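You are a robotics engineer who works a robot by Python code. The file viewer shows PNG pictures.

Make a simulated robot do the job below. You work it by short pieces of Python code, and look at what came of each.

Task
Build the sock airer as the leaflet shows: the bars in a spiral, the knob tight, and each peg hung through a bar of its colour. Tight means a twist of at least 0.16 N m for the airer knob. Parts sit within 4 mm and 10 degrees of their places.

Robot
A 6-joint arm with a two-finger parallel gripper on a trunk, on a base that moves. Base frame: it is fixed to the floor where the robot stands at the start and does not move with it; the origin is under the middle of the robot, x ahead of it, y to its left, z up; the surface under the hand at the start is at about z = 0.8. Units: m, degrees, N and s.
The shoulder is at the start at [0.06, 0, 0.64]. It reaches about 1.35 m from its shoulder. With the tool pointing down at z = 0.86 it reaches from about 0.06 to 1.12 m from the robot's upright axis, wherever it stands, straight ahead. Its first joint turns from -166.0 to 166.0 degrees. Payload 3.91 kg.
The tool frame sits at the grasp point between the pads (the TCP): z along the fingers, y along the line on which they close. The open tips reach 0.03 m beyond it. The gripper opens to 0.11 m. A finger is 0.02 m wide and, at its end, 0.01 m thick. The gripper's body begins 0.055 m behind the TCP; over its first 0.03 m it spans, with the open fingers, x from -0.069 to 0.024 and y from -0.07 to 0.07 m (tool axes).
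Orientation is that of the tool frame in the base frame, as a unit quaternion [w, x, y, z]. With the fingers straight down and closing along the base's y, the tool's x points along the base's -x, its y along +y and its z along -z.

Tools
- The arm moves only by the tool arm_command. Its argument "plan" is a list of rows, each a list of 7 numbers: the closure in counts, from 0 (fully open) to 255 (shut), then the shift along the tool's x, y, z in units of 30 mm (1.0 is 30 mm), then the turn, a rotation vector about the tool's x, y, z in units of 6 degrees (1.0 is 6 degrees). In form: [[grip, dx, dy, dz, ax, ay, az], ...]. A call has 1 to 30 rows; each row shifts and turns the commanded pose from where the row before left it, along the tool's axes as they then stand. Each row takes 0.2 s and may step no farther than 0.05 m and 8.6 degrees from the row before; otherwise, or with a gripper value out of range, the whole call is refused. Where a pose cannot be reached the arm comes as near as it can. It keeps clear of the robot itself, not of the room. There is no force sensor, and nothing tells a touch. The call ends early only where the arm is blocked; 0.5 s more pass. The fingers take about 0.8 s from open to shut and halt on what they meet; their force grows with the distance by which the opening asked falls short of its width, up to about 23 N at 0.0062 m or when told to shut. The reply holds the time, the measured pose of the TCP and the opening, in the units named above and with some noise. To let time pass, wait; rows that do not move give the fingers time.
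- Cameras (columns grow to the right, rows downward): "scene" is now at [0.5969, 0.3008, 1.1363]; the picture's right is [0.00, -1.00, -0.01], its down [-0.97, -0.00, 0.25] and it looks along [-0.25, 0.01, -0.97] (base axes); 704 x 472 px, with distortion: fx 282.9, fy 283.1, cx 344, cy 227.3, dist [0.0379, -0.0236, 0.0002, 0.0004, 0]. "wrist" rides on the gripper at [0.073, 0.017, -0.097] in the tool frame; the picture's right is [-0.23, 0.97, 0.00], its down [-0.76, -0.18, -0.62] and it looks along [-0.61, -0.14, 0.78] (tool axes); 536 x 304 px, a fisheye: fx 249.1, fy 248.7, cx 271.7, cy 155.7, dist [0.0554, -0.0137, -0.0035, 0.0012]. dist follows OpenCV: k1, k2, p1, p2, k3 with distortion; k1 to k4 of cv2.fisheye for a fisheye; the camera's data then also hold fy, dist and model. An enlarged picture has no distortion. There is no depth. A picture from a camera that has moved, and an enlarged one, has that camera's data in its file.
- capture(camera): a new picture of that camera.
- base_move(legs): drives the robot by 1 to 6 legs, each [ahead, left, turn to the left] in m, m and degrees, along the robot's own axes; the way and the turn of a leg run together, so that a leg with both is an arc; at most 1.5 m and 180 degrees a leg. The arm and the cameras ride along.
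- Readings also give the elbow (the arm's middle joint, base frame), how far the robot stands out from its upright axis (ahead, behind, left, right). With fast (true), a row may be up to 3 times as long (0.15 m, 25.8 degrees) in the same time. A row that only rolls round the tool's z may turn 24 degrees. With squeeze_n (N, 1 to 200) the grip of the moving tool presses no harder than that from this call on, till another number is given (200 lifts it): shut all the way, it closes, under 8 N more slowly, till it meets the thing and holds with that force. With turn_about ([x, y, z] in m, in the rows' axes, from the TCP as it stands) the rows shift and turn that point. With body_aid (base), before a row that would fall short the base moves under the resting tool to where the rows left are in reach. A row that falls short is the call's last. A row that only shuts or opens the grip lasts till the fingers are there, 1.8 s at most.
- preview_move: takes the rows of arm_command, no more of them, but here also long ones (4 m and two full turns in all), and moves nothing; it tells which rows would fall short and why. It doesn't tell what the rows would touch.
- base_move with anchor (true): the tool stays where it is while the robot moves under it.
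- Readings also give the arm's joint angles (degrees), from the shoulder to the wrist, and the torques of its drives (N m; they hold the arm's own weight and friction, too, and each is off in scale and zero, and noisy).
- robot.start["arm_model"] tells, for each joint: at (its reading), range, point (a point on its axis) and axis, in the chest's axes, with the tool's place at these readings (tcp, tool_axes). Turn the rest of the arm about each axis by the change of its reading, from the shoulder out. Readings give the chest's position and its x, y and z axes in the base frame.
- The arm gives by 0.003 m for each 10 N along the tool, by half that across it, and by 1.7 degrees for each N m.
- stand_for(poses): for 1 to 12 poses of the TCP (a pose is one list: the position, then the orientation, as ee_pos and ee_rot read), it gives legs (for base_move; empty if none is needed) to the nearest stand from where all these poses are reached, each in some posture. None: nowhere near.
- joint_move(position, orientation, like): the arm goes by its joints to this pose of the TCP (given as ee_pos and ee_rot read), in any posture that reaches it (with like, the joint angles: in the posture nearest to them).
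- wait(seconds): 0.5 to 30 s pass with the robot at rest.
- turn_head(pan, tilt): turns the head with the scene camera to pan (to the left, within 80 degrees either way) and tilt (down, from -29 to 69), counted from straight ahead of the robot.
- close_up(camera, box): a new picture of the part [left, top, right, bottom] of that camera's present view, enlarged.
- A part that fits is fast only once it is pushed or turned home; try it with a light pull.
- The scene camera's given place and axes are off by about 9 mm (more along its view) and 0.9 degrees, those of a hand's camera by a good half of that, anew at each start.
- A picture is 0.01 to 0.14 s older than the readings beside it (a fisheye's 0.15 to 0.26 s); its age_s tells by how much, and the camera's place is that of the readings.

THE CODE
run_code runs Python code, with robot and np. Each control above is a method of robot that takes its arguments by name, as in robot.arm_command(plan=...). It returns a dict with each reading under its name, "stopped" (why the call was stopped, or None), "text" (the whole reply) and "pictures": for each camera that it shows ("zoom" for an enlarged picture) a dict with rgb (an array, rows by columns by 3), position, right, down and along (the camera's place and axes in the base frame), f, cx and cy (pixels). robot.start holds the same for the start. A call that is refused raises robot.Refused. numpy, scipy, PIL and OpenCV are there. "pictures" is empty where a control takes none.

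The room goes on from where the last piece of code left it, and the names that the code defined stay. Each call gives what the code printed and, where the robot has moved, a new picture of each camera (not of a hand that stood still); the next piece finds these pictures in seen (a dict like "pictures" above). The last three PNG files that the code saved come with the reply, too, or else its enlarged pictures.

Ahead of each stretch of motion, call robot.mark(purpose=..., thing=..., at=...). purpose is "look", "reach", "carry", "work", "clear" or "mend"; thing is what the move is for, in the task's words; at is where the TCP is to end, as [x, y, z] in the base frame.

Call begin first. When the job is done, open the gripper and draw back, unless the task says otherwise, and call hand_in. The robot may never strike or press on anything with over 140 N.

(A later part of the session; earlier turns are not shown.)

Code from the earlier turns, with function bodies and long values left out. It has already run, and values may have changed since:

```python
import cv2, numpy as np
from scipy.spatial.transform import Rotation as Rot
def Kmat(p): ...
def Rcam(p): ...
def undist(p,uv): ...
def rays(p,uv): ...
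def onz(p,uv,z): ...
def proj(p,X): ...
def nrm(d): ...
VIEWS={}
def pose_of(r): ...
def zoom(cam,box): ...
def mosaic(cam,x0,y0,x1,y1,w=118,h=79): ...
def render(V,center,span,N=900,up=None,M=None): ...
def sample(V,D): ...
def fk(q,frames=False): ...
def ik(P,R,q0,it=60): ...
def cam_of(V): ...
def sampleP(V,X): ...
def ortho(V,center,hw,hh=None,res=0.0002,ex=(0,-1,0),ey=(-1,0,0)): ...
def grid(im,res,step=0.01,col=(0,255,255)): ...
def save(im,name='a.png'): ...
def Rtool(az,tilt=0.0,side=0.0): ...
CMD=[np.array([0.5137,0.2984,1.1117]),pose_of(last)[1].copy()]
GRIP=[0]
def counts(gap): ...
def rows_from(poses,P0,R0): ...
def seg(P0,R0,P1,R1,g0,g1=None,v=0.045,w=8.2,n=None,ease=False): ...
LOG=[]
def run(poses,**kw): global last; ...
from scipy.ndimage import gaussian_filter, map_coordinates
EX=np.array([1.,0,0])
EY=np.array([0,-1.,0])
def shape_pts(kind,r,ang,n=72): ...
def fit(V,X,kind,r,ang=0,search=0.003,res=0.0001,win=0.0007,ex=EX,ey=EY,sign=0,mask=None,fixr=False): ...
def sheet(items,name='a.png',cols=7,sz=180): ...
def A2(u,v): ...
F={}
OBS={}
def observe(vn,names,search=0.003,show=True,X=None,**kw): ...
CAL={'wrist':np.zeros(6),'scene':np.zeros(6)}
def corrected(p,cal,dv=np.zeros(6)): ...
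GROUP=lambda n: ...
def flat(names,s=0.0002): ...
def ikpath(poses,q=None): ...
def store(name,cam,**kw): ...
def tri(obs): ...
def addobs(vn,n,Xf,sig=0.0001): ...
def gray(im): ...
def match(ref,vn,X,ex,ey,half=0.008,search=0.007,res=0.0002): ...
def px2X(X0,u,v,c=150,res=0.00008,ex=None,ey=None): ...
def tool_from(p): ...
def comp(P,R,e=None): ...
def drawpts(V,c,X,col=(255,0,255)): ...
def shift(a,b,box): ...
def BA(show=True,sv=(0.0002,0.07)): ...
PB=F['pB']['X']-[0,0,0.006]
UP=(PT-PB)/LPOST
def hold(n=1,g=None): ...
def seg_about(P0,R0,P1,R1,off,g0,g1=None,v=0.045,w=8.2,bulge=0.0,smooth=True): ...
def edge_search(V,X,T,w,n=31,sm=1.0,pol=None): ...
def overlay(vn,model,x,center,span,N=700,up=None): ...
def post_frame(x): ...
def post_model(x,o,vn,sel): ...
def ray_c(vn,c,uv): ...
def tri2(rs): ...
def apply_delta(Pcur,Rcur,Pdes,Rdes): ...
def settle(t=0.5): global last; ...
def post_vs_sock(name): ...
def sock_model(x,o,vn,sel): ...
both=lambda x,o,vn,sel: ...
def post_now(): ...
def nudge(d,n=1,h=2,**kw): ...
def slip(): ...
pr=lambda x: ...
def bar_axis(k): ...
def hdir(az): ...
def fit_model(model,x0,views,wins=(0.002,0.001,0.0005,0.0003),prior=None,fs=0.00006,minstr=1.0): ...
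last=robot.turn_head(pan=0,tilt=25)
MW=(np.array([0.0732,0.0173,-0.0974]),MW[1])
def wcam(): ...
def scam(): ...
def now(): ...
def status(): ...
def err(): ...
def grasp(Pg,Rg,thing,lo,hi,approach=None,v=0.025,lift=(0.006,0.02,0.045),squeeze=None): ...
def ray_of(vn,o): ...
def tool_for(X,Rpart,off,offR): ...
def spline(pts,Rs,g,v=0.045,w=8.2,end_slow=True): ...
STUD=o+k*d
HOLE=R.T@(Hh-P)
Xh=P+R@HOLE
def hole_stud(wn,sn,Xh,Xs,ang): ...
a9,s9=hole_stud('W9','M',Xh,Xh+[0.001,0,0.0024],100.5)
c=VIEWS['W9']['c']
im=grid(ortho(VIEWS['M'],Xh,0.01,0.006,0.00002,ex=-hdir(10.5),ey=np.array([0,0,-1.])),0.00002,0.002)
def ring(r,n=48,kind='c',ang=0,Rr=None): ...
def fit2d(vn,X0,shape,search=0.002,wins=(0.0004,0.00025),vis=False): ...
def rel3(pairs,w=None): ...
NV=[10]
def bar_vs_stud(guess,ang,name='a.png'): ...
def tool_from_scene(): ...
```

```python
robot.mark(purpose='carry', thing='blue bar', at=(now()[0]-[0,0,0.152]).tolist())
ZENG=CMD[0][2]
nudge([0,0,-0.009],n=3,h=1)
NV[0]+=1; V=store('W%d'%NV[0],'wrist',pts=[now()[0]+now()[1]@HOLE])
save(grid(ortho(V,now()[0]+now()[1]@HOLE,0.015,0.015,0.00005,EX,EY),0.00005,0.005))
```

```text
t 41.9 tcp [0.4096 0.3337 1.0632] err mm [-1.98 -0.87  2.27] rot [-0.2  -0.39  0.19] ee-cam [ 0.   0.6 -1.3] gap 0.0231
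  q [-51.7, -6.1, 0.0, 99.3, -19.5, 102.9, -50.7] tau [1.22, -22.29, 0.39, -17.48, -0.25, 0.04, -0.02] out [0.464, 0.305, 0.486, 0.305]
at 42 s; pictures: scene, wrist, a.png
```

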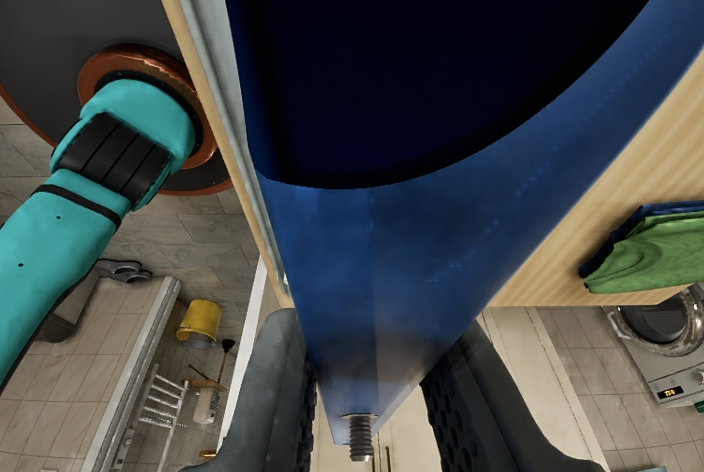

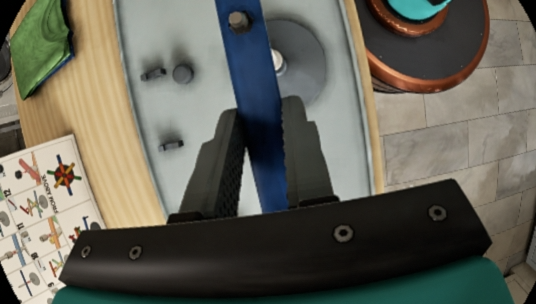

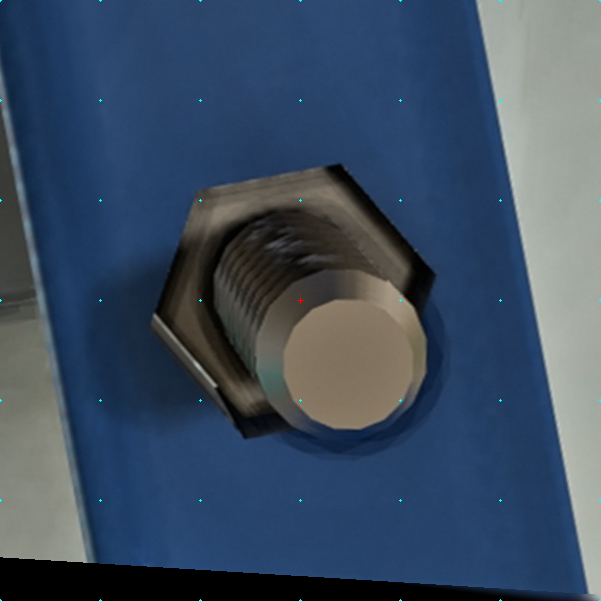

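```python
P0=CMD[0].copy()
run([(P0+[0,0,-h],CMD[1].copy(),255) for h in (0.008,0.022,0.040,0.058,0.076,0.092,0.105,0.105)])
z=zoom('scene',[300,380,418,459]); print(shift(VIEWS['S12']['p']['rgb'],robot.capture(camera='scene')['pictures']['scene']['rgb'],(230,120,520,230)))
```

```text
t 43.7 tcp [0.4098 0.333  0.958 ] err mm [-1.82 -1.56  2.06] rot [-0.15 -0.28  0.23] ee-cam [-0.2  0.1 -1.1] gap 0.0231
  q [-51.6, -5.3, 0.0, 109.6, -18.9, 92.5, -47.0] tau [2.05, -23.58, 0.28, -16.89, -0.41, 0.19, -0.11] out [0.464, 0.305, 0.489, 0.305]
(np.float64(-0.10763616859912872), np.float64(0.11451877653598785), np.float32(0.6709429))
at 44 s; pictures: scene, wrist, 327_zoom.png
```

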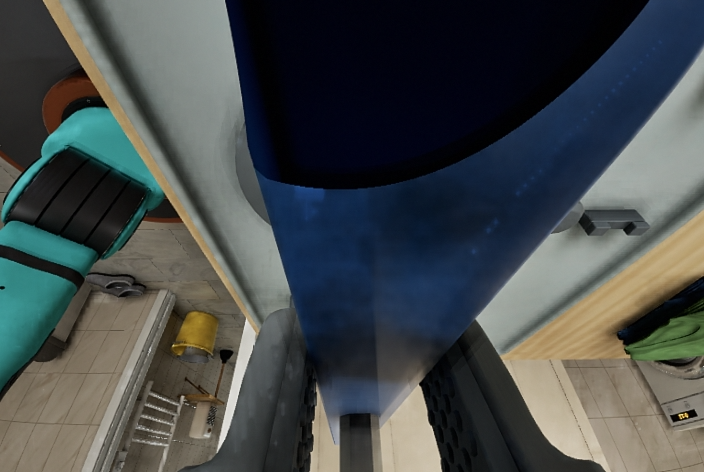

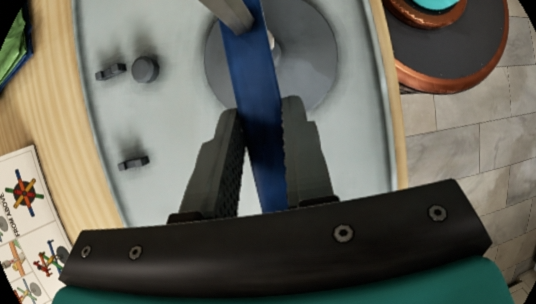

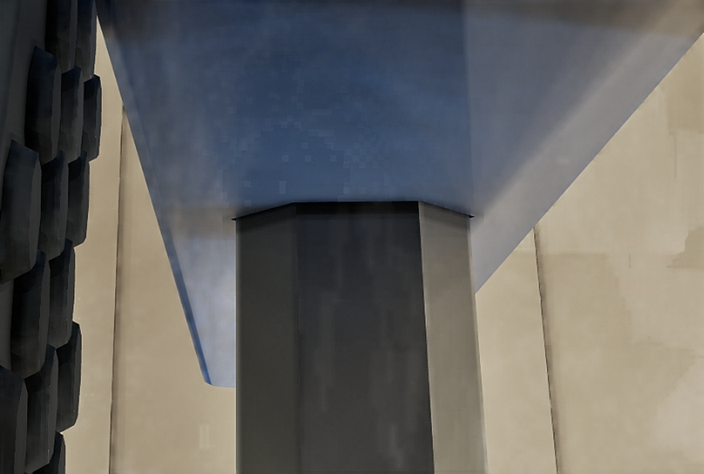

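```python
P0=CMD[0].copy()
run([(P0+[0,0,-h],CMD[1].copy(),255) for h in (0.011,0.021,0.029,0.035,0.038,0.038)])
print(shift(VIEWS['S12']['p']['rgb'],robot.capture(camera='scene')['pictures']['scene']['rgb'],(230,120,520,230)))
P,R=now(); print('hole by pose',P+R@HOLE)
```

```text
t 45.0 tcp [0.4101 0.3351 0.9197] err mm [-1.51  0.56  1.74] rot [-0.19 -0.24  0.22] ee-cam [-1.1 -1.6  0.1] gap 0.0231
  q [-51.6, -4.6, 0.0, 112.8, -18.9, 88.7, -45.8] tau [1.85, -23.16, 0.58, -16.23, -0.63, 0.16, -0.08] out [0.464, 0.305, 0.49, 0.305]
(np.float64(0.36387380957603455), np.float64(0.041403017938137054), np.float32(0.7370846))
hole by pose [0.4223 0.2715 0.8999]
at 45 s; pictures: scene, wrist
```

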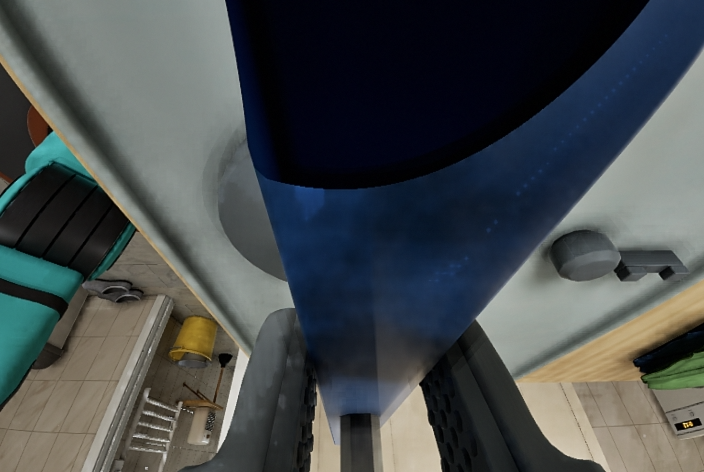

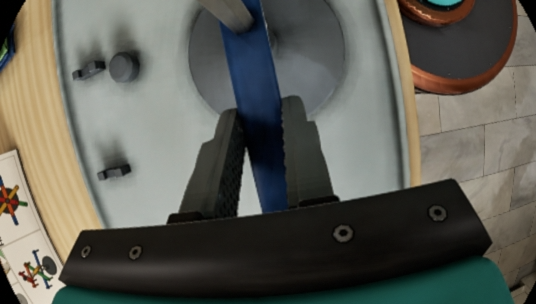

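```python
robot.mark(purpose='clear', thing='blue bar', at=(now()[0]+[0,0.01,0.04]).tolist())
z0=zoom('scene',[300,380,418,459])
run(hold(1,counts(0.036)))
z1=zoom('scene',[300,380,418,459])
save(np.hstack([z0['rgb'],z1['rgb']]),'a.png')
ims=[grid(ortho(VIEWS[n],[0.47,0.03,0.870],0.11,0.1,0.0004),0.0004,0.02) for n in ('B','W0')]+[grid(ortho(VIEWS['W4'],[0.47,0.03,0.870],0.11,0.1,0.0004),0.0004,0.02)]
save(np.hstack(ims),'b.png')
ims=[grid(ortho(VIEWS[n],[0.665,-0.024,z],0.06,0.06,0.0003),0.0003,0.01) for n,z in (('B',0.805),('B',0.817),('W0',0.817))]
save(np.hstack(ims),'c.png')
```

```text
t 45.5 tcp [0.4101 0.3347 0.9194] err mm [-1.44  0.1   1.41] rot [-0.21 -0.17  0.21] ee-cam [-1.  -1.6  0.1] gap 0.0361
  q [-51.6, -4.6, 0.0, 112.9, -18.9, 88.7, -45.8] tau [0.6, -22.45, 0.5, -16.99, -0.37, 0.08, -0.06] out [0.464, 0.305, 0.49, 0.305]
at 46 s; pictures: scene, wrist, a.png, b.png, c.png
```

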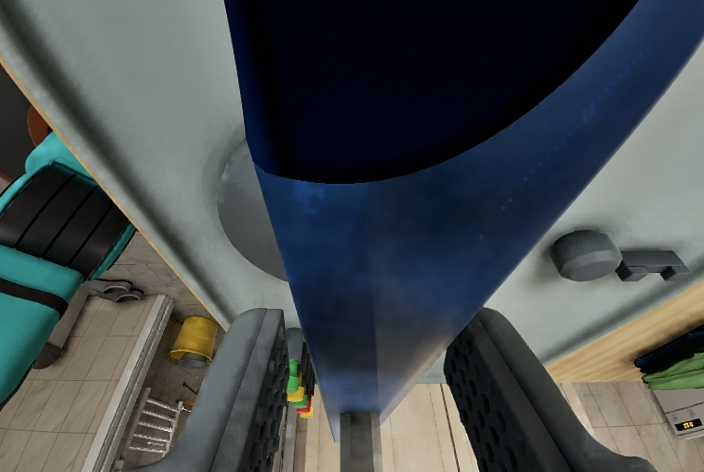

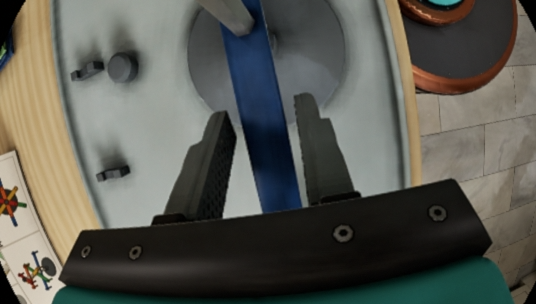

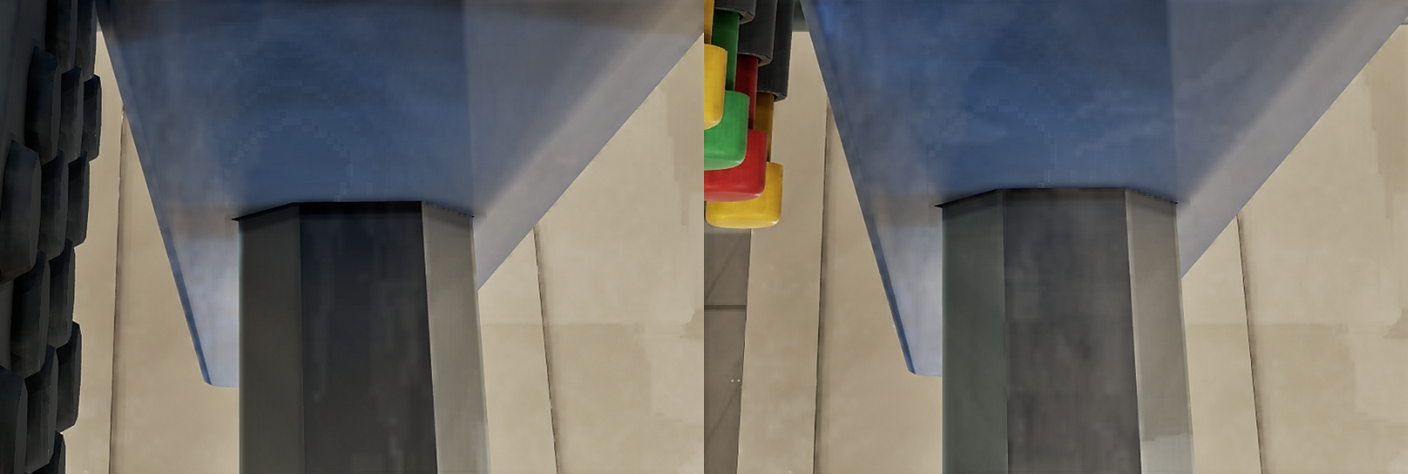

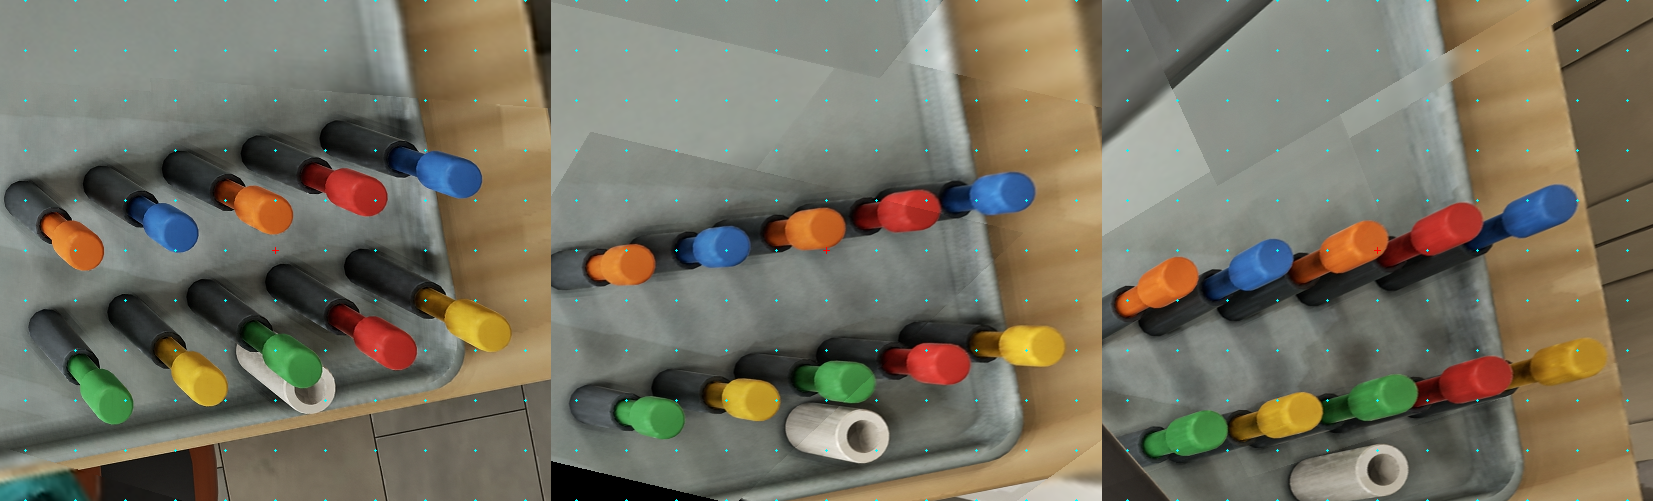

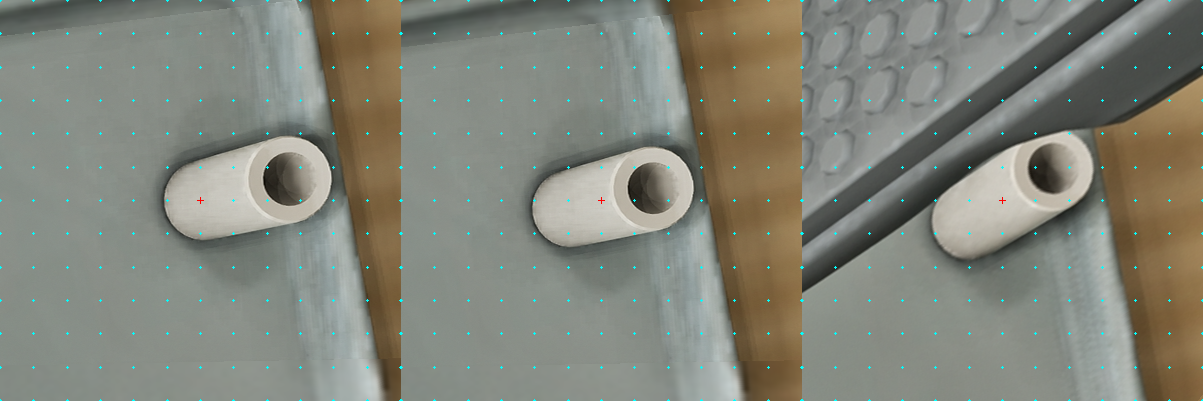

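```python
def B2(u,v): return np.array([0.47-(v-250)*0.0004,0.03-(u-275)*0.0004,0.870])
pb=dict(o1=(83,249),b1=(178,231),o2=(272,216),r1=(366,195),b2=(461,178),g1=(112,402),y1=(206,385),g2=(301,367),r2=(395,349),y2=(490,331))
pw=dict(o1=(83,265),b1=(178,246),o2=(273,229),r1=(369,211),b2=(464,192),g1=(113,418),y1=(208,399),g2=(303,382),r2=(398,364),y2=(493,345))
def rayX(vn,X): o=cam_of(VIEWS[vn])['position']; d=X-o; return o,d/np.linalg.norm(d)
PEG={k:tri2([rayX('B',B2(*pb[k])),rayX('W0',B2(*pw[k]))]) for k in pb}
for k,v in PEG.items(): print(k,v)
S4=tri2([rayX('W0',B2(867-551,436)),rayX('W4',B2(1384-1102,468))]); print('s4',S4)
F['s4']=dict(X=np.r_[S4[:2],0.8334],kind='c',r=0.00734,ang=0,grp='sp')
it=observe('W0',['s4'])+observe('W4',['s4'])
# side view of the nearest pegs
pk=PEG['g1']; c=VIEWS['I']['c']; d=pk-c['position']; d[2]=0; d/=np.linalg.norm(d)
ims=[grid(ortho(VIEWS['I'],np.r_[PEG[k][:2],0.835],0.02,0.036,0.0001,ex=np.cross(d,[0,0,1]),ey=np.array([0,0,-1.])),0.0001,0.005) for k in ('g1','o1')]
save(np.hstack(ims))

FLOOR=0.8053
def box_pts(lo,hi,st=0.006):
    ax=[np.linspace(a,b,max(2,int(np.ceil((b-a)/st))+1)) for a,b in zip(lo,hi)]
    G=np.stack(np.meshgrid(*ax,indexing='ij'),-1); m=np.zeros(G.shape[:3],bool); m[[0,-1]]=True; m[:,[0,-1]]=True; m[:,:,[0,-1]]=True
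    return G[m]
def sph_pts(c,r,n=250):
    i=np.arange(n)+0.5; ph=np.arccos(1-2*i/n); th=np.pi*(1+5**0.5)*i
    return np.asarray(c)+r*np.c_[np.cos(th)*np.sin(ph),np.sin(th)*np.sin(ph),np.cos(ph)]
def head_axes(pan,tilt):
    p,t=np.radians(pan),np.radians(tilt)
    al=np.array([np.sin(t),np.cos(t)*np.sin(p),np.cos(t)*np.cos(p)]); up=np.array([-np.cos(t),np.sin(t)*np.sin(p),np.sin(t)*np.cos(p)])
    return al,up,np.cross(al,up)
import functools
@functools.lru_cache(None)
def hand_pts(gap,pan,tilt):
    h=gap/2; parts={}
    f=np.vstack([box_pts([-0.0103,h,0.012],[0.0103,h+0.0105,0.03],0.003),box_pts([-0.0103,h,-0.055],[0.0103,h+0.018,0.012],0.005)])
    parts['finger']=np.vstack([f,f*[1,-1,1]])
    parts['palm']=np.vstack([box_pts([-0.024,-0.06,-0.085],[0.024,0.06,-0.055]),box_pts([-0.05,-0.055,-0.15],[0.045,0.055,-0.085],0.008)])
    parts['wrist']=sph_pts([0,0,-0.205],0.072,600)
    wc=box_pts([-0.024,-0.016,-0.035],[0.024,0.016,0.006])@MW[1].T+MW[0]
    parts['wcam']=np.vstack([wc,box_pts([0.03,0.0,-0.135],[0.08,0.034,-0.105])])
    al,up,sd_=head_axes(pan,tilt); piv=np.array([-0.085,0,-0.13])
    hb=box_pts([0.02,-0.02,-0.04],[0.095,0.043,0.04])
    parts['head']=np.vstack([piv+hb@np.array([al,up,sd_]),sph_pts(piv,0.032)])
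    return parts
def sd_box(X,c,half,az):
    h=hdir(az); D=X-c; L=np.abs(np.c_[D@h,D@np.array([-h[1],h[0],0]),D[:,2]])-half
    return np.linalg.norm(np.maximum(L,0),axis=1)+np.minimum(L.max(1),0)
def sd_cyl(X,c,r,z0,z1):
    L=np.c_[np.linalg.norm(X[:,:2]-c[:2],axis=1)-r,np.abs(X[:,2]-(z0+z1)/2)-(z1-z0)/2]
    return np.linalg.norm(np.maximum(L,0),axis=1)+np.minimum(L.max(1),0)
AX=np.array([0.4218,0.2701,0]); ZTOP=1.0437; ZCOL=ZTOP-0.152
HALF={k:bar_axis(k)[1] for k in 'bgyor'}; BAZ=dict(b=100.7,g=160.7,y=40.7,o=100.7,r=160.7); ZBAR={k:ZCOL+0.008+0.036*i for i,k in enumerate('bgyor')}
SC={}
def put_box(n,c,half,az): SC[n]=('b',np.array(c,float),np.array(half,float),az)
def put_cyl(n,c,r,z0,z1): SC[n]=('c',np.array(c,float),r,z0,z1)
put_box('floor',[0.47,0.35,FLOOR-0.05],[0.5,0.25,0.05],100.8)
put_cyl('post',AX,0.007,0.82,ZTOP); put_cyl('stud',AX,0.004,ZTOP,ZTOP+0.012); put_cyl('disc',AX,0.07,FLOOR,0.822); put_cyl('boss',AX,0.0135,FLOOR,0.8515); put_cyl('collar',AX,0.012,0.88,ZCOL)
for k in 'gyor': put_box('bar'+k,F[k+'H']['X']-[0,0,0.004],[HALF[k]+0.012,0.012,0.004],100.8)
def bar_placed(k): put_box('bar'+k,np.r_[AX[:2],ZBAR[k]-0.004],[HALF[k]+0.012,0.012,0.004],BAZ[k])
bar_placed('b')
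for s_,o_ in (('railL',0.0377),('railR',-0.0323)): put_box(s_,np.r_[(F['bH']['X']+o_*hdir(100.8)+0.028*hdir(10.8))[:2],0.811],[0.0035,0.125,0.0063],100.8)
for k in ('s1','s2','s3','s4'): put_cyl(k,F[k]['X'],0.0118,FLOOR,0.8334)
for k,v in PEG.items(): put_cyl('peg'+k,v,0.009,FLOOR,v[2])
put_cyl('knob',F['knob']['X'],0.0175,FLOOR,0.828)
for L_ in (0.040,0.161): put_box('cradle%d'%(L_*1000),np.r_[(PB+UP*L_)[:2],0.817],[0.006,0.021,0.012],100.8)
put_box('rimR',np.r_[(F['s3']['X']+0.03*hdir(-79.2)-0.13*hdir(10.8))[:2],0.81],[0.007,0.22,0.008],100.8)
put_box('leaflet',[0.87,0.57,0.95],[0.24,0.075,0.15],100.8)
def sdf(o,X): return sd_box(X,*o[1:]) if o[0]=='b' else sd_cyl(X,*o[1:])
HEAD=[0,25]
def clearance(P,R,gap,skip=(),head=None,extra=None):
    parts=dict(hand_pts(round(gap,3),*(head or HEAD)))
    if extra is not None: parts['held']=extra
    out=[]
    for pn,pts in parts.items():
        X=P+pts@R.T; cen=X.mean(0); rad=np.linalg.norm(X-cen,axis=1).max()
        for on,o in SC.items():
            if on in skip or (pn,on) in skip: continue
            if sdf(o,cen[None])[0]-rad>0.03: continue
            out.append((round(float(sdf(o,X).min()*1000),1),pn,on))
    return sorted(out)
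def check(ps,skip=(),gap=None,head=None,extra=None,n=4,sub=3):
    best={}; prev=(CMD[0],CMD[1],GRIP[0]); e=ERR[0]
    for i,p in enumerate(ps):
        for P,R,g in seg(prev[0],prev[1],p[0],p[1],prev[2],p[2],n=sub):
            for d,pn,on in clearance(P+e,R,gap if gap is not None else 0.11*(1-g/255),skip,head,extra):
                if d<best.get((pn,on),(99,))[0]: best[pn,on]=(d,i)
        prev=p
    print('  clearance',[(k,v) for k,v in sorted(best.items(),key=lambda kv:kv[1])[:n]])
    Q=ikpath(ps); print('  rows',len(ps),'q min',Q.min(0).round(0),'max',Q.max(0).round(0))
    return min(v[0] for v in best.values()) if best else 99
ERR=[np.array([-0.0017,-0.0007,0.0017])]
print(clearance(*now(),0.036)[:6])
```

```text
o1 [0.4646 0.0996 0.8581]
b1 [0.4724 0.0604 0.8586]
o2 [0.4793 0.0224 0.86  ]
r1 [ 0.487  -0.0194  0.8575]
b2 [ 0.4947 -0.0574  0.8589]
g1 [0.4014 0.0881 0.8593]
y1 [0.4094 0.05   0.8606]
g2 [0.4163 0.0098 0.8596]
r2 [ 0.4237 -0.0294  0.8595]
y2 [ 0.4315 -0.0682  0.86  ]
s4 [ 0.3904 -0.0186  0.8344]
W0 s4 [ 0.3899 -0.0182  0.8334] d mm [-0.44  0.35  0.  ] r 7.32 ang 0.0 inl 0.87
W4 s4 [ 0.3902 -0.0186  0.8334] d mm [-0.15 -0.07  0.  ] r 7.34 ang 0.0 inl 0.96
[(5.4, 'finger', 'barb'), (12.3, 'wcam', 'post'), (12.4, 'wcam', 'stud'), (12.5, 'head', 'barb'), (35.2, 'finger', 'collar'), (39.8, 'finger', 'post')]
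at 46 s; pictures: a.png
```

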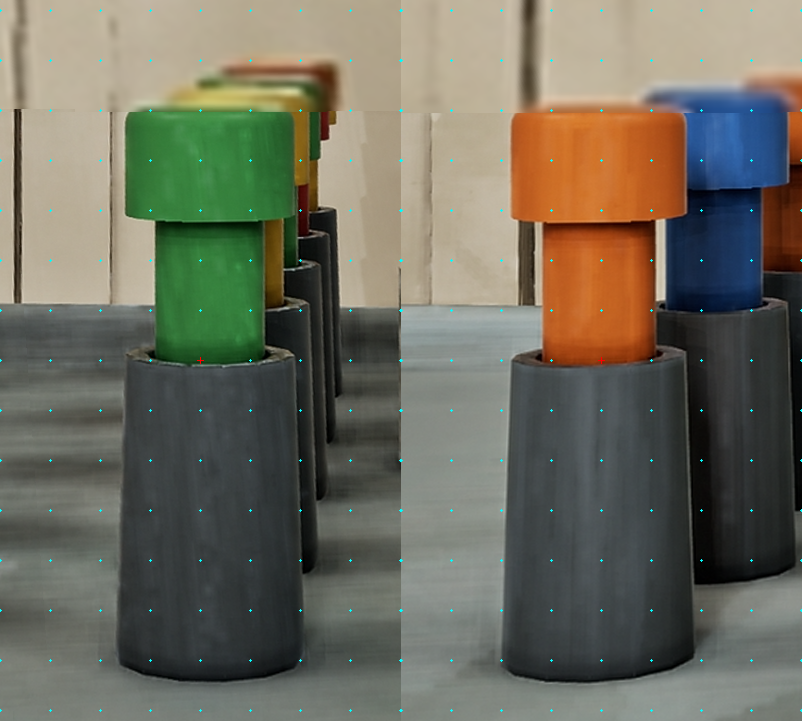

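```python
def comp(P,R,e=None):
    return np.asarray(P)-ERR[0],ERR[1].T@R
ERR=[np.array([-0.0017,-0.0007,0.0016]),Rot.from_rotvec(np.radians([-0.05,-0.2,0.1])).as_matrix()]
def spacer_pose(k,az,tilt,h=0.023,zg=0.023):
    Rg=Rtool(az,tilt); Gp=np.r_[F[k]['X'][:2],FLOOR+h]; return Gp-zg*Rg[:,2],Rg
Pg,Rg=spacer_pose('s3',-65,35); print(clearance(Pg,Rg,0.036)[:5])
Pc,Rc_=comp(Pg+[0,0,0.03],Rg); P0,R0=CMD[0].copy(),CMD[1].copy()
ps=spline([P0,P0+[-0.002,0.008,0.028],P0+[0.04,0.015,0.055],[0.53,0.28,0.97],Pc+[-0.02,0.05,0.03],Pc],[R0,R0,R0,Rtool(-74,29),Rc_,Rc_],GRIP[0])
c=check(ps); pv=robot.preview_move(plan=rows_from(ps,*CMD))['text']; print(pv)
if c>4 and pv.startswith('every'):
    robot.mark(purpose='clear', thing='blue bar', at=ps[1][0].tolist())
    robot.mark(purpose='reach', thing='spacer', at=Pg.tolist())
    run(ps+[ps[-1]]*2)
    V=store('W20','wrist',pts=[F['s3']['X']]); V=store('S20','scene',pts=[F['s3']['X'],F['s3']['X']-[0,0,0.025]])
    it=observe('W20',['s3'])+observe('S20',['s3']); sheet(it,sz=300)
```

```text
[(6.2, 'finger', 's3'), (10.8, 'finger', 'rimR'), (11.4, 'finger', 'floor'), (14.8, 'head', 'floor'), (67.1, 'palm', 's3')]
  clearance [(('finger', 'barb'), (4.1, 0)), (('finger', 's3'), (14.8, 12)), (('wcam', 'stud'), (17.5, 0)), (('wcam', 'post'), (17.6, 0))]
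  rows 13 q min [-52.  -4.   0. 104. -39.  61. -87.] max [-10.  -0.   0. 115. -19.  93. -47.]
every row is in reach
t 48.6 tcp [ 0.6604 -0.0137  0.8797] err mm [-0.72 -2.16  4.2 ] rot [-0.39 -0.1   0.42] ee-cam [-0.3  2.2 -0.6] gap 0.0361
  q [-9.7, -0.7, 0.0, 115.2, -39.1, 61.4, -87.5] tau [1.72, -25.95, 0.58, -17.09, -0.6, -0.33, -0.08] out [0.706, 0.305, 0.305, 0.305]
W20 s3 [ 0.6637 -0.0278  0.8334] d mm [-1.29 -3.56  0.  ] r 7.38 ang 0.0 inl 0.92
S20 s3 [ 0.6643 -0.0245  0.8334] d mm [-0.69 -0.29  0.  ] r 7.40 ang 0.0 inl 0.90
at 49 s; pictures: scene, wrist, a.png
```

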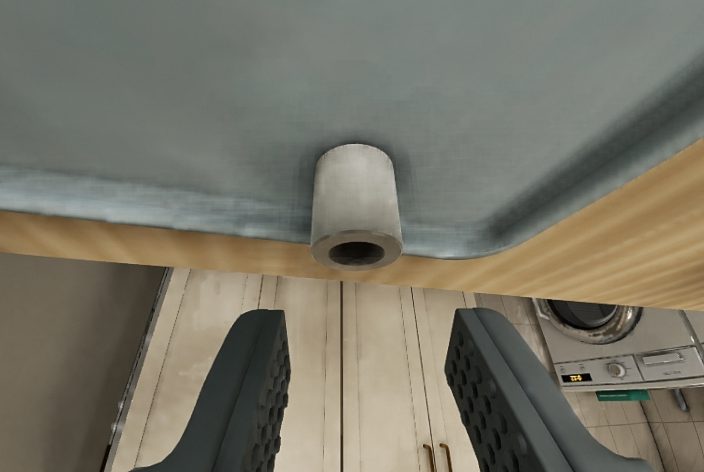

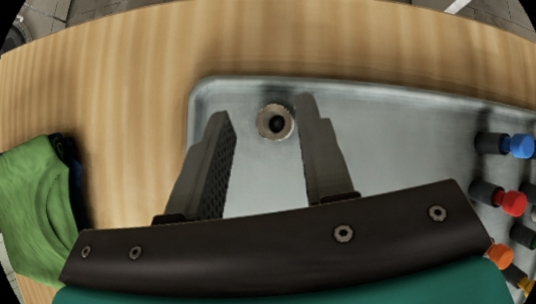

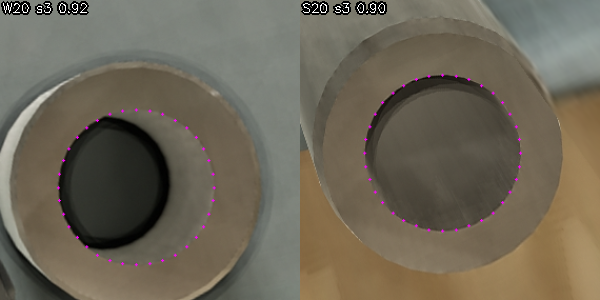

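```python
print('W',VIEWS['W20']['p']['position'],VIEWS['W20']['p']['along'],'S',VIEWS['S20']['p']['position'],VIEWS['S20']['p']['along'],'ee',last['ee_pos'],'cmd',CMD[0])
settle(0.5)
V=store('W21','wrist',pts=[F['s3']['X']]); V=store('S21','scene',pts=[F['s3']['X']])
print('W',VIEWS['W21']['p']['position'],VIEWS['W21']['p']['along'],'S',VIEWS['S21']['p']['position'],VIEWS['S21']['p']['along'],'ee',last['ee_pos'])
it=observe('W21',['s3'],search=0.005)+observe('S21',['s3'])
for v in ('W20','W21','S20','S21'): print(v,OBS[v,'s3']['n'])
for s,w in (('J','W6'),('K','W7'),('L','W8'),('M','W9'),('S11','W11'),('S12','W12'),('S20','W20'),('S21','W21')):
    a_=VIEWS[s]['p']; b_=VIEWS[w]['p']; Pw,Rw=tool_from(b_)
    print(s,(Rw.T@(a_['position']-Pw)*1000).round(2),Rot.from_matrix(Rw.T@Rcam(a_)@(tool_from(VIEWS['W6']['p'])[1].T@Rcam(VIEWS['J']['p'])).T).as_rotvec(degrees=True).round(3),'scene rel ee',(Rw.T@(a_['position']-VIEWS[s]['pose'][0])*1000).round(2))
```

```text
W [ 0.6467 -0.0241  1.0016] [ 0.1057  0.0984 -0.9896] S [0.6317 0.0489 0.8634] [ 0.3694 -0.7841 -0.4987] ee [0.6601, -0.0115, 0.8791] cmd [ 0.6611 -0.0116  0.8755]
t 49.1 tcp [ 0.6607 -0.0142  0.8793] err mm [-0.4  -2.67  3.79] rot [-0.44 -0.1   0.4 ] ee-cam [ 0.7  0.4 -1.4] gap 0.0361
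  q [-9.7, -0.7, 0.0, 115.2, -39.2, 61.3, -87.4] tau [0.93, -27.12, 0.1, -16.7, -0.56, -0.33, -0.05] out [0.707, 0.305, 0.305, 0.305]
W [ 0.647  -0.0245  1.0012] [ 0.1058  0.0975 -0.9896] S [0.6321 0.0483 0.8629] [ 0.3693 -0.7846 -0.498 ] ee [0.6614, -0.0138, 0.8779]
W21 s3 [ 0.6633 -0.0263  0.8334] d mm [-1.71 -2.04  0.  ] r 7.40 ang 0.0 inl 0.93
S21 s3 [ 0.6642 -0.0245  0.8334] d mm [-0.73 -0.24  0.  ] r 7.39 ang 0.0 inl 0.83
W20 [ 0.0084 -0.1333]
W21 [ 0.0093 -0.1196]
S20 [0.0439 0.0965]
S21 [0.0431 0.0973]
J [-64.11  -0.52 -25.94] [-0. -0.  0.] scene rel ee [-63.67  -0.44 -26.59]
K [-64.     0.07 -25.91] [ 0.124 -0.118 -0.041] scene rel ee [-64.58   0.6  -26.47]
L [-64.94  -0.22 -26.07] [ 0.143 -0.078 -0.017] scene rel ee [-63.07   0.72 -26.25]
M [-63.79  -0.11 -25.02] [ 0.134 -0.046 -0.031] scene rel ee [-64.27   0.64 -26.97]
S11 [-64.68   0.13 -26.31] [ 0.069 -0.038 -0.027] scene rel ee [-63.61   0.24 -25.57]
S12 [-64.61   0.23 -26.29] [ 0.07  -0.038 -0.03 ] scene rel ee [-63.63   0.34 -25.58]
S20 [-65.67  -0.92 -26.42] [ 0.143 -0.297  0.015] scene rel ee [-63.56  -0.22 -25.72]
S21 [-65.6   -0.94 -26.33] [ 0.144 -0.298  0.013] scene rel ee [-64.7   -0.11 -27.45]
at 49 s; pictures: scene, wrist, 354_zoom.png, 356_zoom.png
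```

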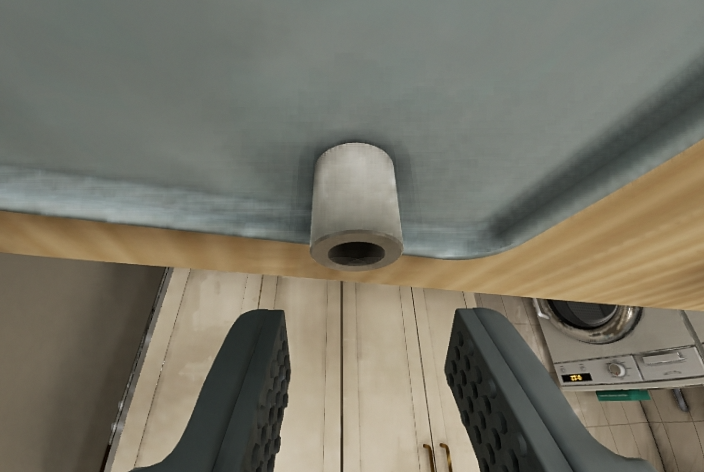

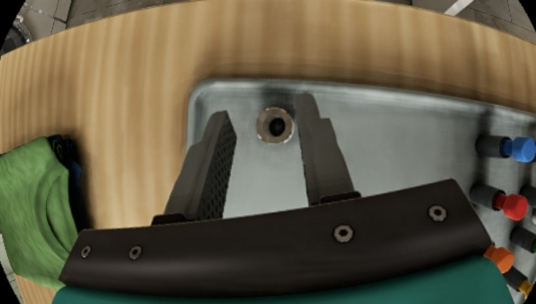

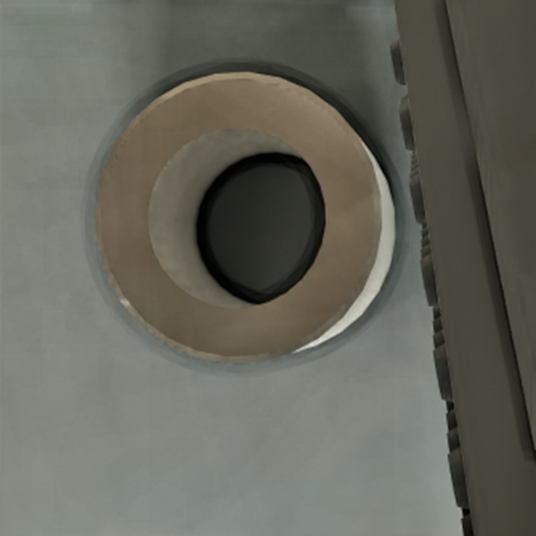

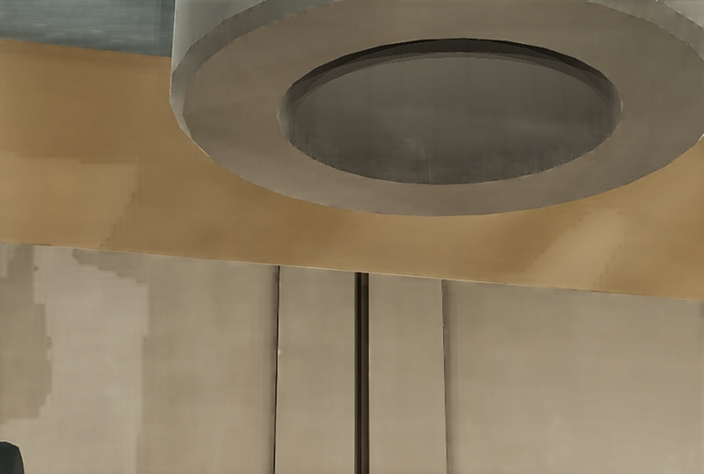

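```python
prs_=(('J','W6'),('K','W7'),('L','W8'),('M','W9'),('S11','W11'),('S20','W20'))
ts=[];rs=[]
for s,w in prs_:
    a_=VIEWS[s]['p']; Pw,Rw=tool_from(VIEWS[w]['p']); ts.append(Rw.T@(a_['position']-Pw)); rs.append(Rw.T@Rcam(a_))
MS=(np.mean(ts,0),Rot.from_matrix(rs).mean().as_matrix()); print(MS)
def now():
    pw=robot.capture(camera='wrist')['pictures']['wrist']; Pw,Rw=tool_from(pw)
    if abs(last['head pan, tilt'][0]-0)+abs(last['head pan, tilt'][1]-25)>0.5: return Pw,Rw
    ps_=robot.capture(camera='scene')['pictures']['scene']
    Rs_=Rot.from_matrix(Rcam(ps_)).as_matrix()@MS[1].T; R=Rot.from_matrix([Rw,Rs_]).mean().as_matrix()
    return 0.3*(pw['position']-R@MW[0])+0.7*(ps_['position']-R@MS[0]),R
def rigid(cam,P,R,p):
    M=MW if cam=='wrist' else MS; q=dict(p); q['position']=P+R@M[0]; q['right'],q['down'],q['along']=(R@M[1]).T
    return corrected(q,CAL[cam])
def stereo(wpts,spts=None,pose=None,**kw):
    NV[0]=max(NV[0],30)+1; wn,sn='W%d'%NV[0],'S%d'%NV[0]; P,R=pose or now()
    for n,cam,pts in ((wn,'wrist',wpts),(sn,'scene',wpts if spts is None else spts)):
        p=robot.capture(camera=cam)['pictures'][cam]; c=rigid(cam,P,R,p)
        # aim the zooms with the corrected camera
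        pp=[p['position']+Rcam(p)@(Rcam(c).T@(np.asarray(X)-c['position'])) for X in pts]
        V=store(n,cam,pts=pp,**kw); V['c']=c; V['tool']=(P,R)
    RIGID.update([wn,sn])
    return wn,sn,P,R
RIGID=set()
def status():
    P,R=now(); LASTP[:]=[P,R]
    print('t',last['time_s'],'tcp',P,'err mm',((P-CMD[0])*1000).round(2),'rot',Rot.from_matrix(R@CMD[1].T).as_rotvec(degrees=True).round(2),'gap',last['finger_gap'],'q',last['joint angles'],'tau',last['joint torques'])
LASTP=[None,None]
def go(ps,wait=0.5,**kw):
    global last
    for i in range(0,len(ps),30):
        ch=ps[i:i+30]
        last=robot.arm_command(plan=rows_from(ch,*CMD),**kw)
        CMD[0]=ch[-1][0].copy(); CMD[1]=ch[-1][1].copy(); GRIP[0]=ch[-1][2]; LOG.append(last['text'])
        if last['stopped']:
            print('STOPPED',last['stopped'],last['text']); CMD[0],CMD[1]=pose_of(last); raise RuntimeError('stopped')
    if wait: last=robot.wait(seconds=wait)
    status()
def nudge(d,n=1,wait=0.5,**kw):
    go(seg(*CMD,CMD[0]+np.asarray(d,float),CMD[1],GRIP[0],n=n),wait,**kw)
def rel_move(Pdes,Rdes,P,R):
    """commanded pose that takes the tool from its measured (P,R) to (Pdes,Rdes)"""
    return CMD[0]+(Pdes-P),Rdes@R.T@CMD[1]
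wn,sn,P,R=stereo([F['s3']['X']])
a=fit(VIEWS[wn],F['s3']['X'],'c',0.00734); b=fit(VIEWS[sn],F['s3']['X'],'c',0.00734)
X=tri2([ray_of(wn,a),ray_of(sn,b)]); print(a['X'],a['r'],b['X'],b['r'],'stereo',X)
ro=fit(VIEWS[wn],a['X'],'c',0.0113,search=0.0005); print('outer',ro['r'],ro['inl'])
Rg=Rtool(-65,35); Pg=X-[0,0,0.005]-0.023*Rg[:,2]
Pc,Rc_=rel_move(Pg,Rg,P,R)
robot.mark(purpose='reach', thing='spacer', at=Pg.tolist())
go(seg(*CMD,Pc+[0,0,0.006],Rc_,GRIP[0],v=0.02)+[(Pc,Rc_,GRIP[0])]*2+[(Pc,Rc_,255)],wait=0)
```

```text
(array([-0.0645, -0.0003, -0.0259]), array([[ 0.0007,  0.9061,  0.423 ],
       [-1.    ,  0.001 , -0.0003],
       [-0.0007, -0.423 ,  0.9061]]))
[ 0.6633 -0.0252  0.8334] 0.007390173043154184 [ 0.6645 -0.0254  0.8334] 0.007488809402799046 stereo [ 0.6637 -0.025   0.8337]
outer 0.011944495975125135 0.9236111111111112
t 50.6 tcp [ 0.6575 -0.0125  0.8469] err mm [-0.93 -1.18  2.86] rot [ 0.05 -0.08  0.19] gap 0.0227 q [-9.6, 0.2, 0.0, 117.7, -39.9, 58.6, -84.6] tau [1.11, -27.15, 0.44, -16.52, -0.6, -0.23, -0.12]
at 51 s; pictures: scene, wrist, 362_zoom.png, 365_zoom.png
```

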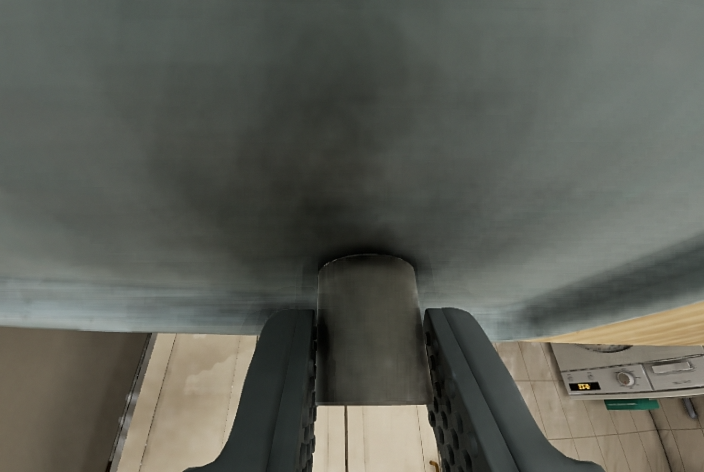

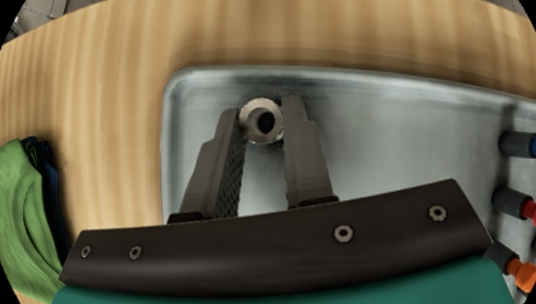

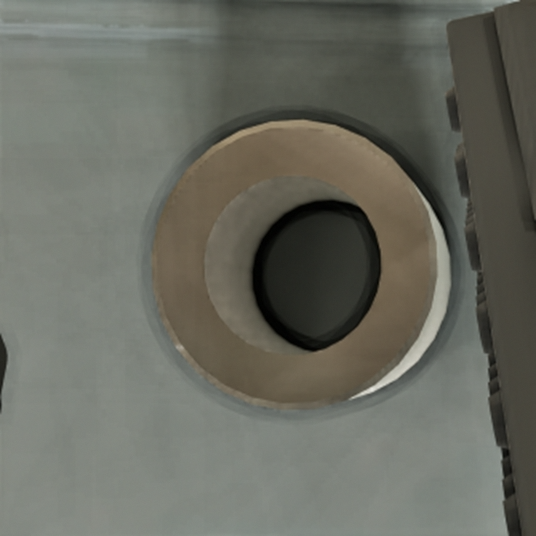

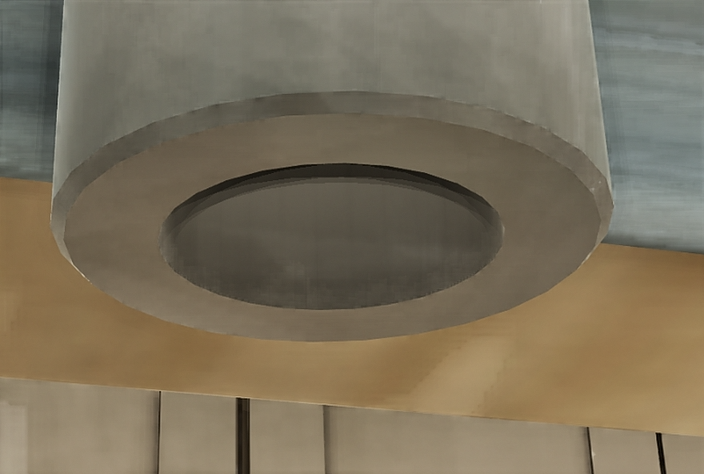

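```python
def cyl_pts(r,z0,z1,n=16):
    t=np.arange(n)*2*np.pi/n
    return np.vstack([np.c_[r*np.cos(t),r*np.sin(t),np.full(n,z)] for z in np.linspace(z0,z1,6)]+[[[0,0,z0]]])
def sp_model(x,o,vn,sel):
    B=x[:3]; R=Rot.from_rotvec([x[3],x[4],0]).as_matrix(); ol=R.T@(o-B); X=[];T=[]
    if vn[0]=='W':
        P,N=ring(0.00735,40); X.append(P+[0,0,0.028]); T.append(N)
        # bottom of the bore, the arc that shows through the top
        if sel is None:
            q=P+(ol-P)*(0.028/ol[2]); sel=np.linalg.norm(q[:,:2],axis=1)<0.0069
        X.append(P[sel]); T.append(N[sel])
    else:
        a=np.arctan2(ol[1],ol[0]); b=np.arccos(0.01195/np.linalg.norm(ol[:2]))
        for s in (-1,1):
            hs=np.linspace(0.0015,0.008,6); X.append(np.c_[np.full(6,0.01195*np.cos(a+s*b)),np.full(6,0.01195*np.sin(a+s*b)),hs]); T.append(np.tile([0,0,1.],(6,1)))
        t=a+np.linspace(-1,1,16)*1.1
        for r,h in ((0.01195,0.0008),(0.01195,0.0272)):
            if h>0.01: continue
            X.append(np.c_[r*np.cos(t),r*np.sin(t),np.full(16,h)]); T.append(np.c_[-np.sin(t),np.cos(t),0*t])
        X.append(np.c_[0.0112*np.cos(t),0.0112*np.sin(t),np.full(16,0.028)]); T.append(np.c_[-np.sin(t),np.cos(t),0*t])
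    return B+np.vstack(X)@R.T,np.vstack(T)@R.T,sel
P,R=now(); SPB=R.T@(np.r_[X[:2],X[2]-0.028]-P); SPR=R.T.copy(); print(SPB)
del SC['s3']
STUD=np.r_[AX[:2]+[-0.0005,-0.0003],ZTOP+0.012]
Rt=Rtool(-55,35); Pt=STUD+[0,0,0.004]-Rt@SPB; Pc,Rc_=comp(Pt,Rt); P0,R0=CMD[0].copy(),CMD[1].copy()
ps=[(P0+[0,0,0.008],R0,255)]+spline([P0+[0,0,0.008],P0+[-0.012,0.018,0.06],[0.55,0.12,1.05],Pc+[0.03,-0.04,0.012],Pc],[R0,R0,Rtool(-60,35),Rc_,Rc_],255)
held=SPB+cyl_pts(0.012,0,0.028)@SPR.T
c=check(ps,gap=0.024,extra=held,skip=(('held','floor'),)); pv=robot.preview_move(plan=rows_from(ps,*CMD))['text']; print(pv)
if c>2.5 and pv.startswith('every'):
    robot.mark(purpose='carry', thing='spacer', at=Pt.tolist())
    go(ps)
    P,R=now(); B=P+R@SPB
    wn,sn,P,R=stereo([B+[0,0,0.028]],[B+[0,0,0.028],B+[0,0,0.005],B-[0,0,0.005],B-[0,0,0.018],B+0.01*R[:,1],B-0.01*R[:,1]])
    x,sd,o=fit_model(sp_model,np.r_[B,0,0],[wn,sn],wins=(0.001,0.0005,0.0003),prior=lambda x:x[3:]/0.02); print((x[:3]-B)*1000,np.degrees(x[3:]),sd*1000,o)
    save(np.hstack([overlay(wn,sp_model,x,B+[0,0,0.02],0.11,600),overlay(sn,sp_model,x,B+[0,0,0.003],0.42,600,up=[0,0,1])]))
```

```text
[-0.0119 -0.0003  0.0418]
  clearance [(('held', 'stud'), (4.0, 12)), (('held', 'rimR'), (11.3, 0)), (('finger', 'floor'), (12.4, 0)), (('finger', 'rimR'), (13.1, 0))]
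  rows 13 q min [-53. -13.   0. 102. -40.  59. -90.] max [-10.   0.   0. 117. -33.  99. -75.]
every row is in reach
t 54.3 tcp [0.4128 0.2807 1.1002] err mm [-1.8  -1.32  0.97] rot [ 0.15 -0.26  0.33] gap 0.0227 q [-53.0, -12.0, 0.0, 102.7, -33.5, 99.3, -74.7] tau [1.25, -15.36, 0.35, -17.46, -0.69, -0.18, -0.09]
[-0.8522  0.0995  0.0351] [-0.3938 -0.2556] [0.0399 0.0419 0.0349 1.9559 1.8747] [('W32', 59, 56), ('S32', 44, 22)]
at 54 s; pictures: scene, wrist, a.png
```

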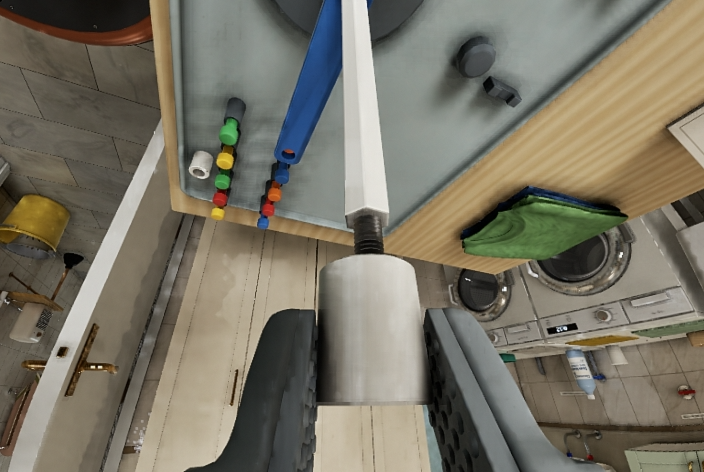

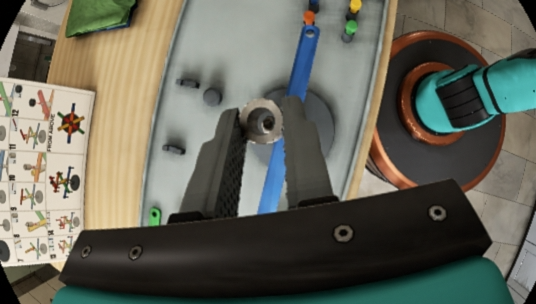

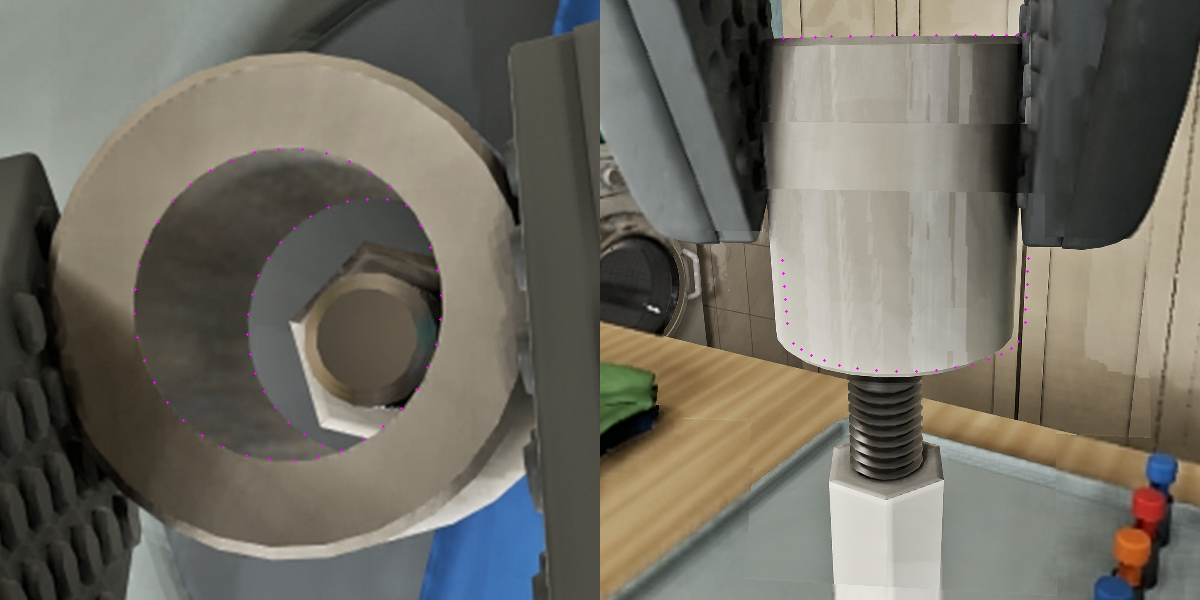

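```python
TRIM={'wrist':np.array([0,-0.00032,0]),'scene':np.array([0,0.00045,0])}
def rigid(cam,P,R,p):
    M=MW if cam=='wrist' else MS; q=dict(p); q['position']=P+R@(M[0]+TRIM[cam]); q['right'],q['down'],q['along']=(R@M[1]).T
    return corrected(q,CAL[cam])
for n in (wn,sn): VIEWS[n]['c']=rigid(VIEWS[n]['cam'],P,R,VIEWS[n]['p'])
def top_model(x,o,vn,sel):
    """x: centre of the hexagon's top face, azimuth of a flat"""
    C=x[:3]; az=x[3]; X=[];T=[]
    if vn[0]=='W':
        Pp,N=ring(0.003,32); return C+Pp+[0,0,0.012],N,None
    an=az+np.radians(np.arange(6)*60.); Nf=np.c_[np.cos(an),np.sin(an),0*an]; Vx=0.006928*np.c_[np.cos(an+np.pi/6),np.sin(an+np.pi/6),0*an]
    vis=(Nf@(o-C)-0.006>0.001) if sel is None else sel
    for k in range(6):
        if vis[k] or vis[(k+1)%6]:
            for h in np.linspace(0.001,0.012,8): X.append(Vx[k]-[0,0,h]); T.append([0,0,1])
        if vis[k] and TOPVIS[0]:
            A,B=Vx[k-1],Vx[k]
            for s in np.linspace(0.12,0.88,7): X.append(A+(B-A)*s); T.append((B-A)/np.linalg.norm(B-A))
    return C+np.array(X),np.array(T),vis
TOPVIS=[True]
def spacer_vs_post(wn,sn,B,Tguess,name='a.png',lock_z=None):
    x,sd,o=fit_model(sp_model,np.r_[B,0,0],[wn,sn],wins=(0.001,0.0005,0.0003),prior=lambda x:x[3:]/0.02)
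    s=fit2d(wn,Tguess+[0,0,0.012],ring(0.003),search=0.0025)
    T0=s['o']+s['d']*((Tguess[2]+0.012-s['o'][2])/s['d'][2])-[0,0,0.012]
    y,sd2,o2=fit_model(top_model,np.r_[T0,np.radians(100.7)],[wn,sn],wins=(0.0015,0.0008,0.0004,0.0003),prior=lambda y:[(y[3]-np.radians(100.7))/0.03,(y[2]-Tguess[2])/0.002])
    both=lambda _,o,vn,sel:(np.vstack([sp_model(x,o,vn,None)[0],top_model(y,o,vn,None)[0]]),)
    save(np.hstack([overlay(wn,both,None,B+[0,0,0.02],0.11,500),overlay(sn,both,None,B+[0,0,0.001],0.4,500,up=[0,0,1])]),name)
    print('  spacer tilt',np.degrees(x[3:]).round(2),o,o2,'post az %.1f'%np.degrees(y[3]),'top',y[:3]); print('  hex top - spacer bottom mm',((y[:3]-x[:3])*1000).round(2))
    return x,y
x,y=spacer_vs_post(wn,sn,B,STUD-[0,0,0.012])
print('in tool',R.T@(x[:3]-P)*1000)
```

```text
spacer tilt [-0.43 -0.22] [('W32', 59, 56), ('S32', 44, 29)] [('W32', 32, 15), ('S32', 38, 35)] post az 100.5 top [0.4224 0.27   1.0428]
  hex top - spacer bottom mm [  1.75   0.39 -16.27]
in tool [-12.397    0.0848  41.4794]
at 54 s; pictures: a.png
```

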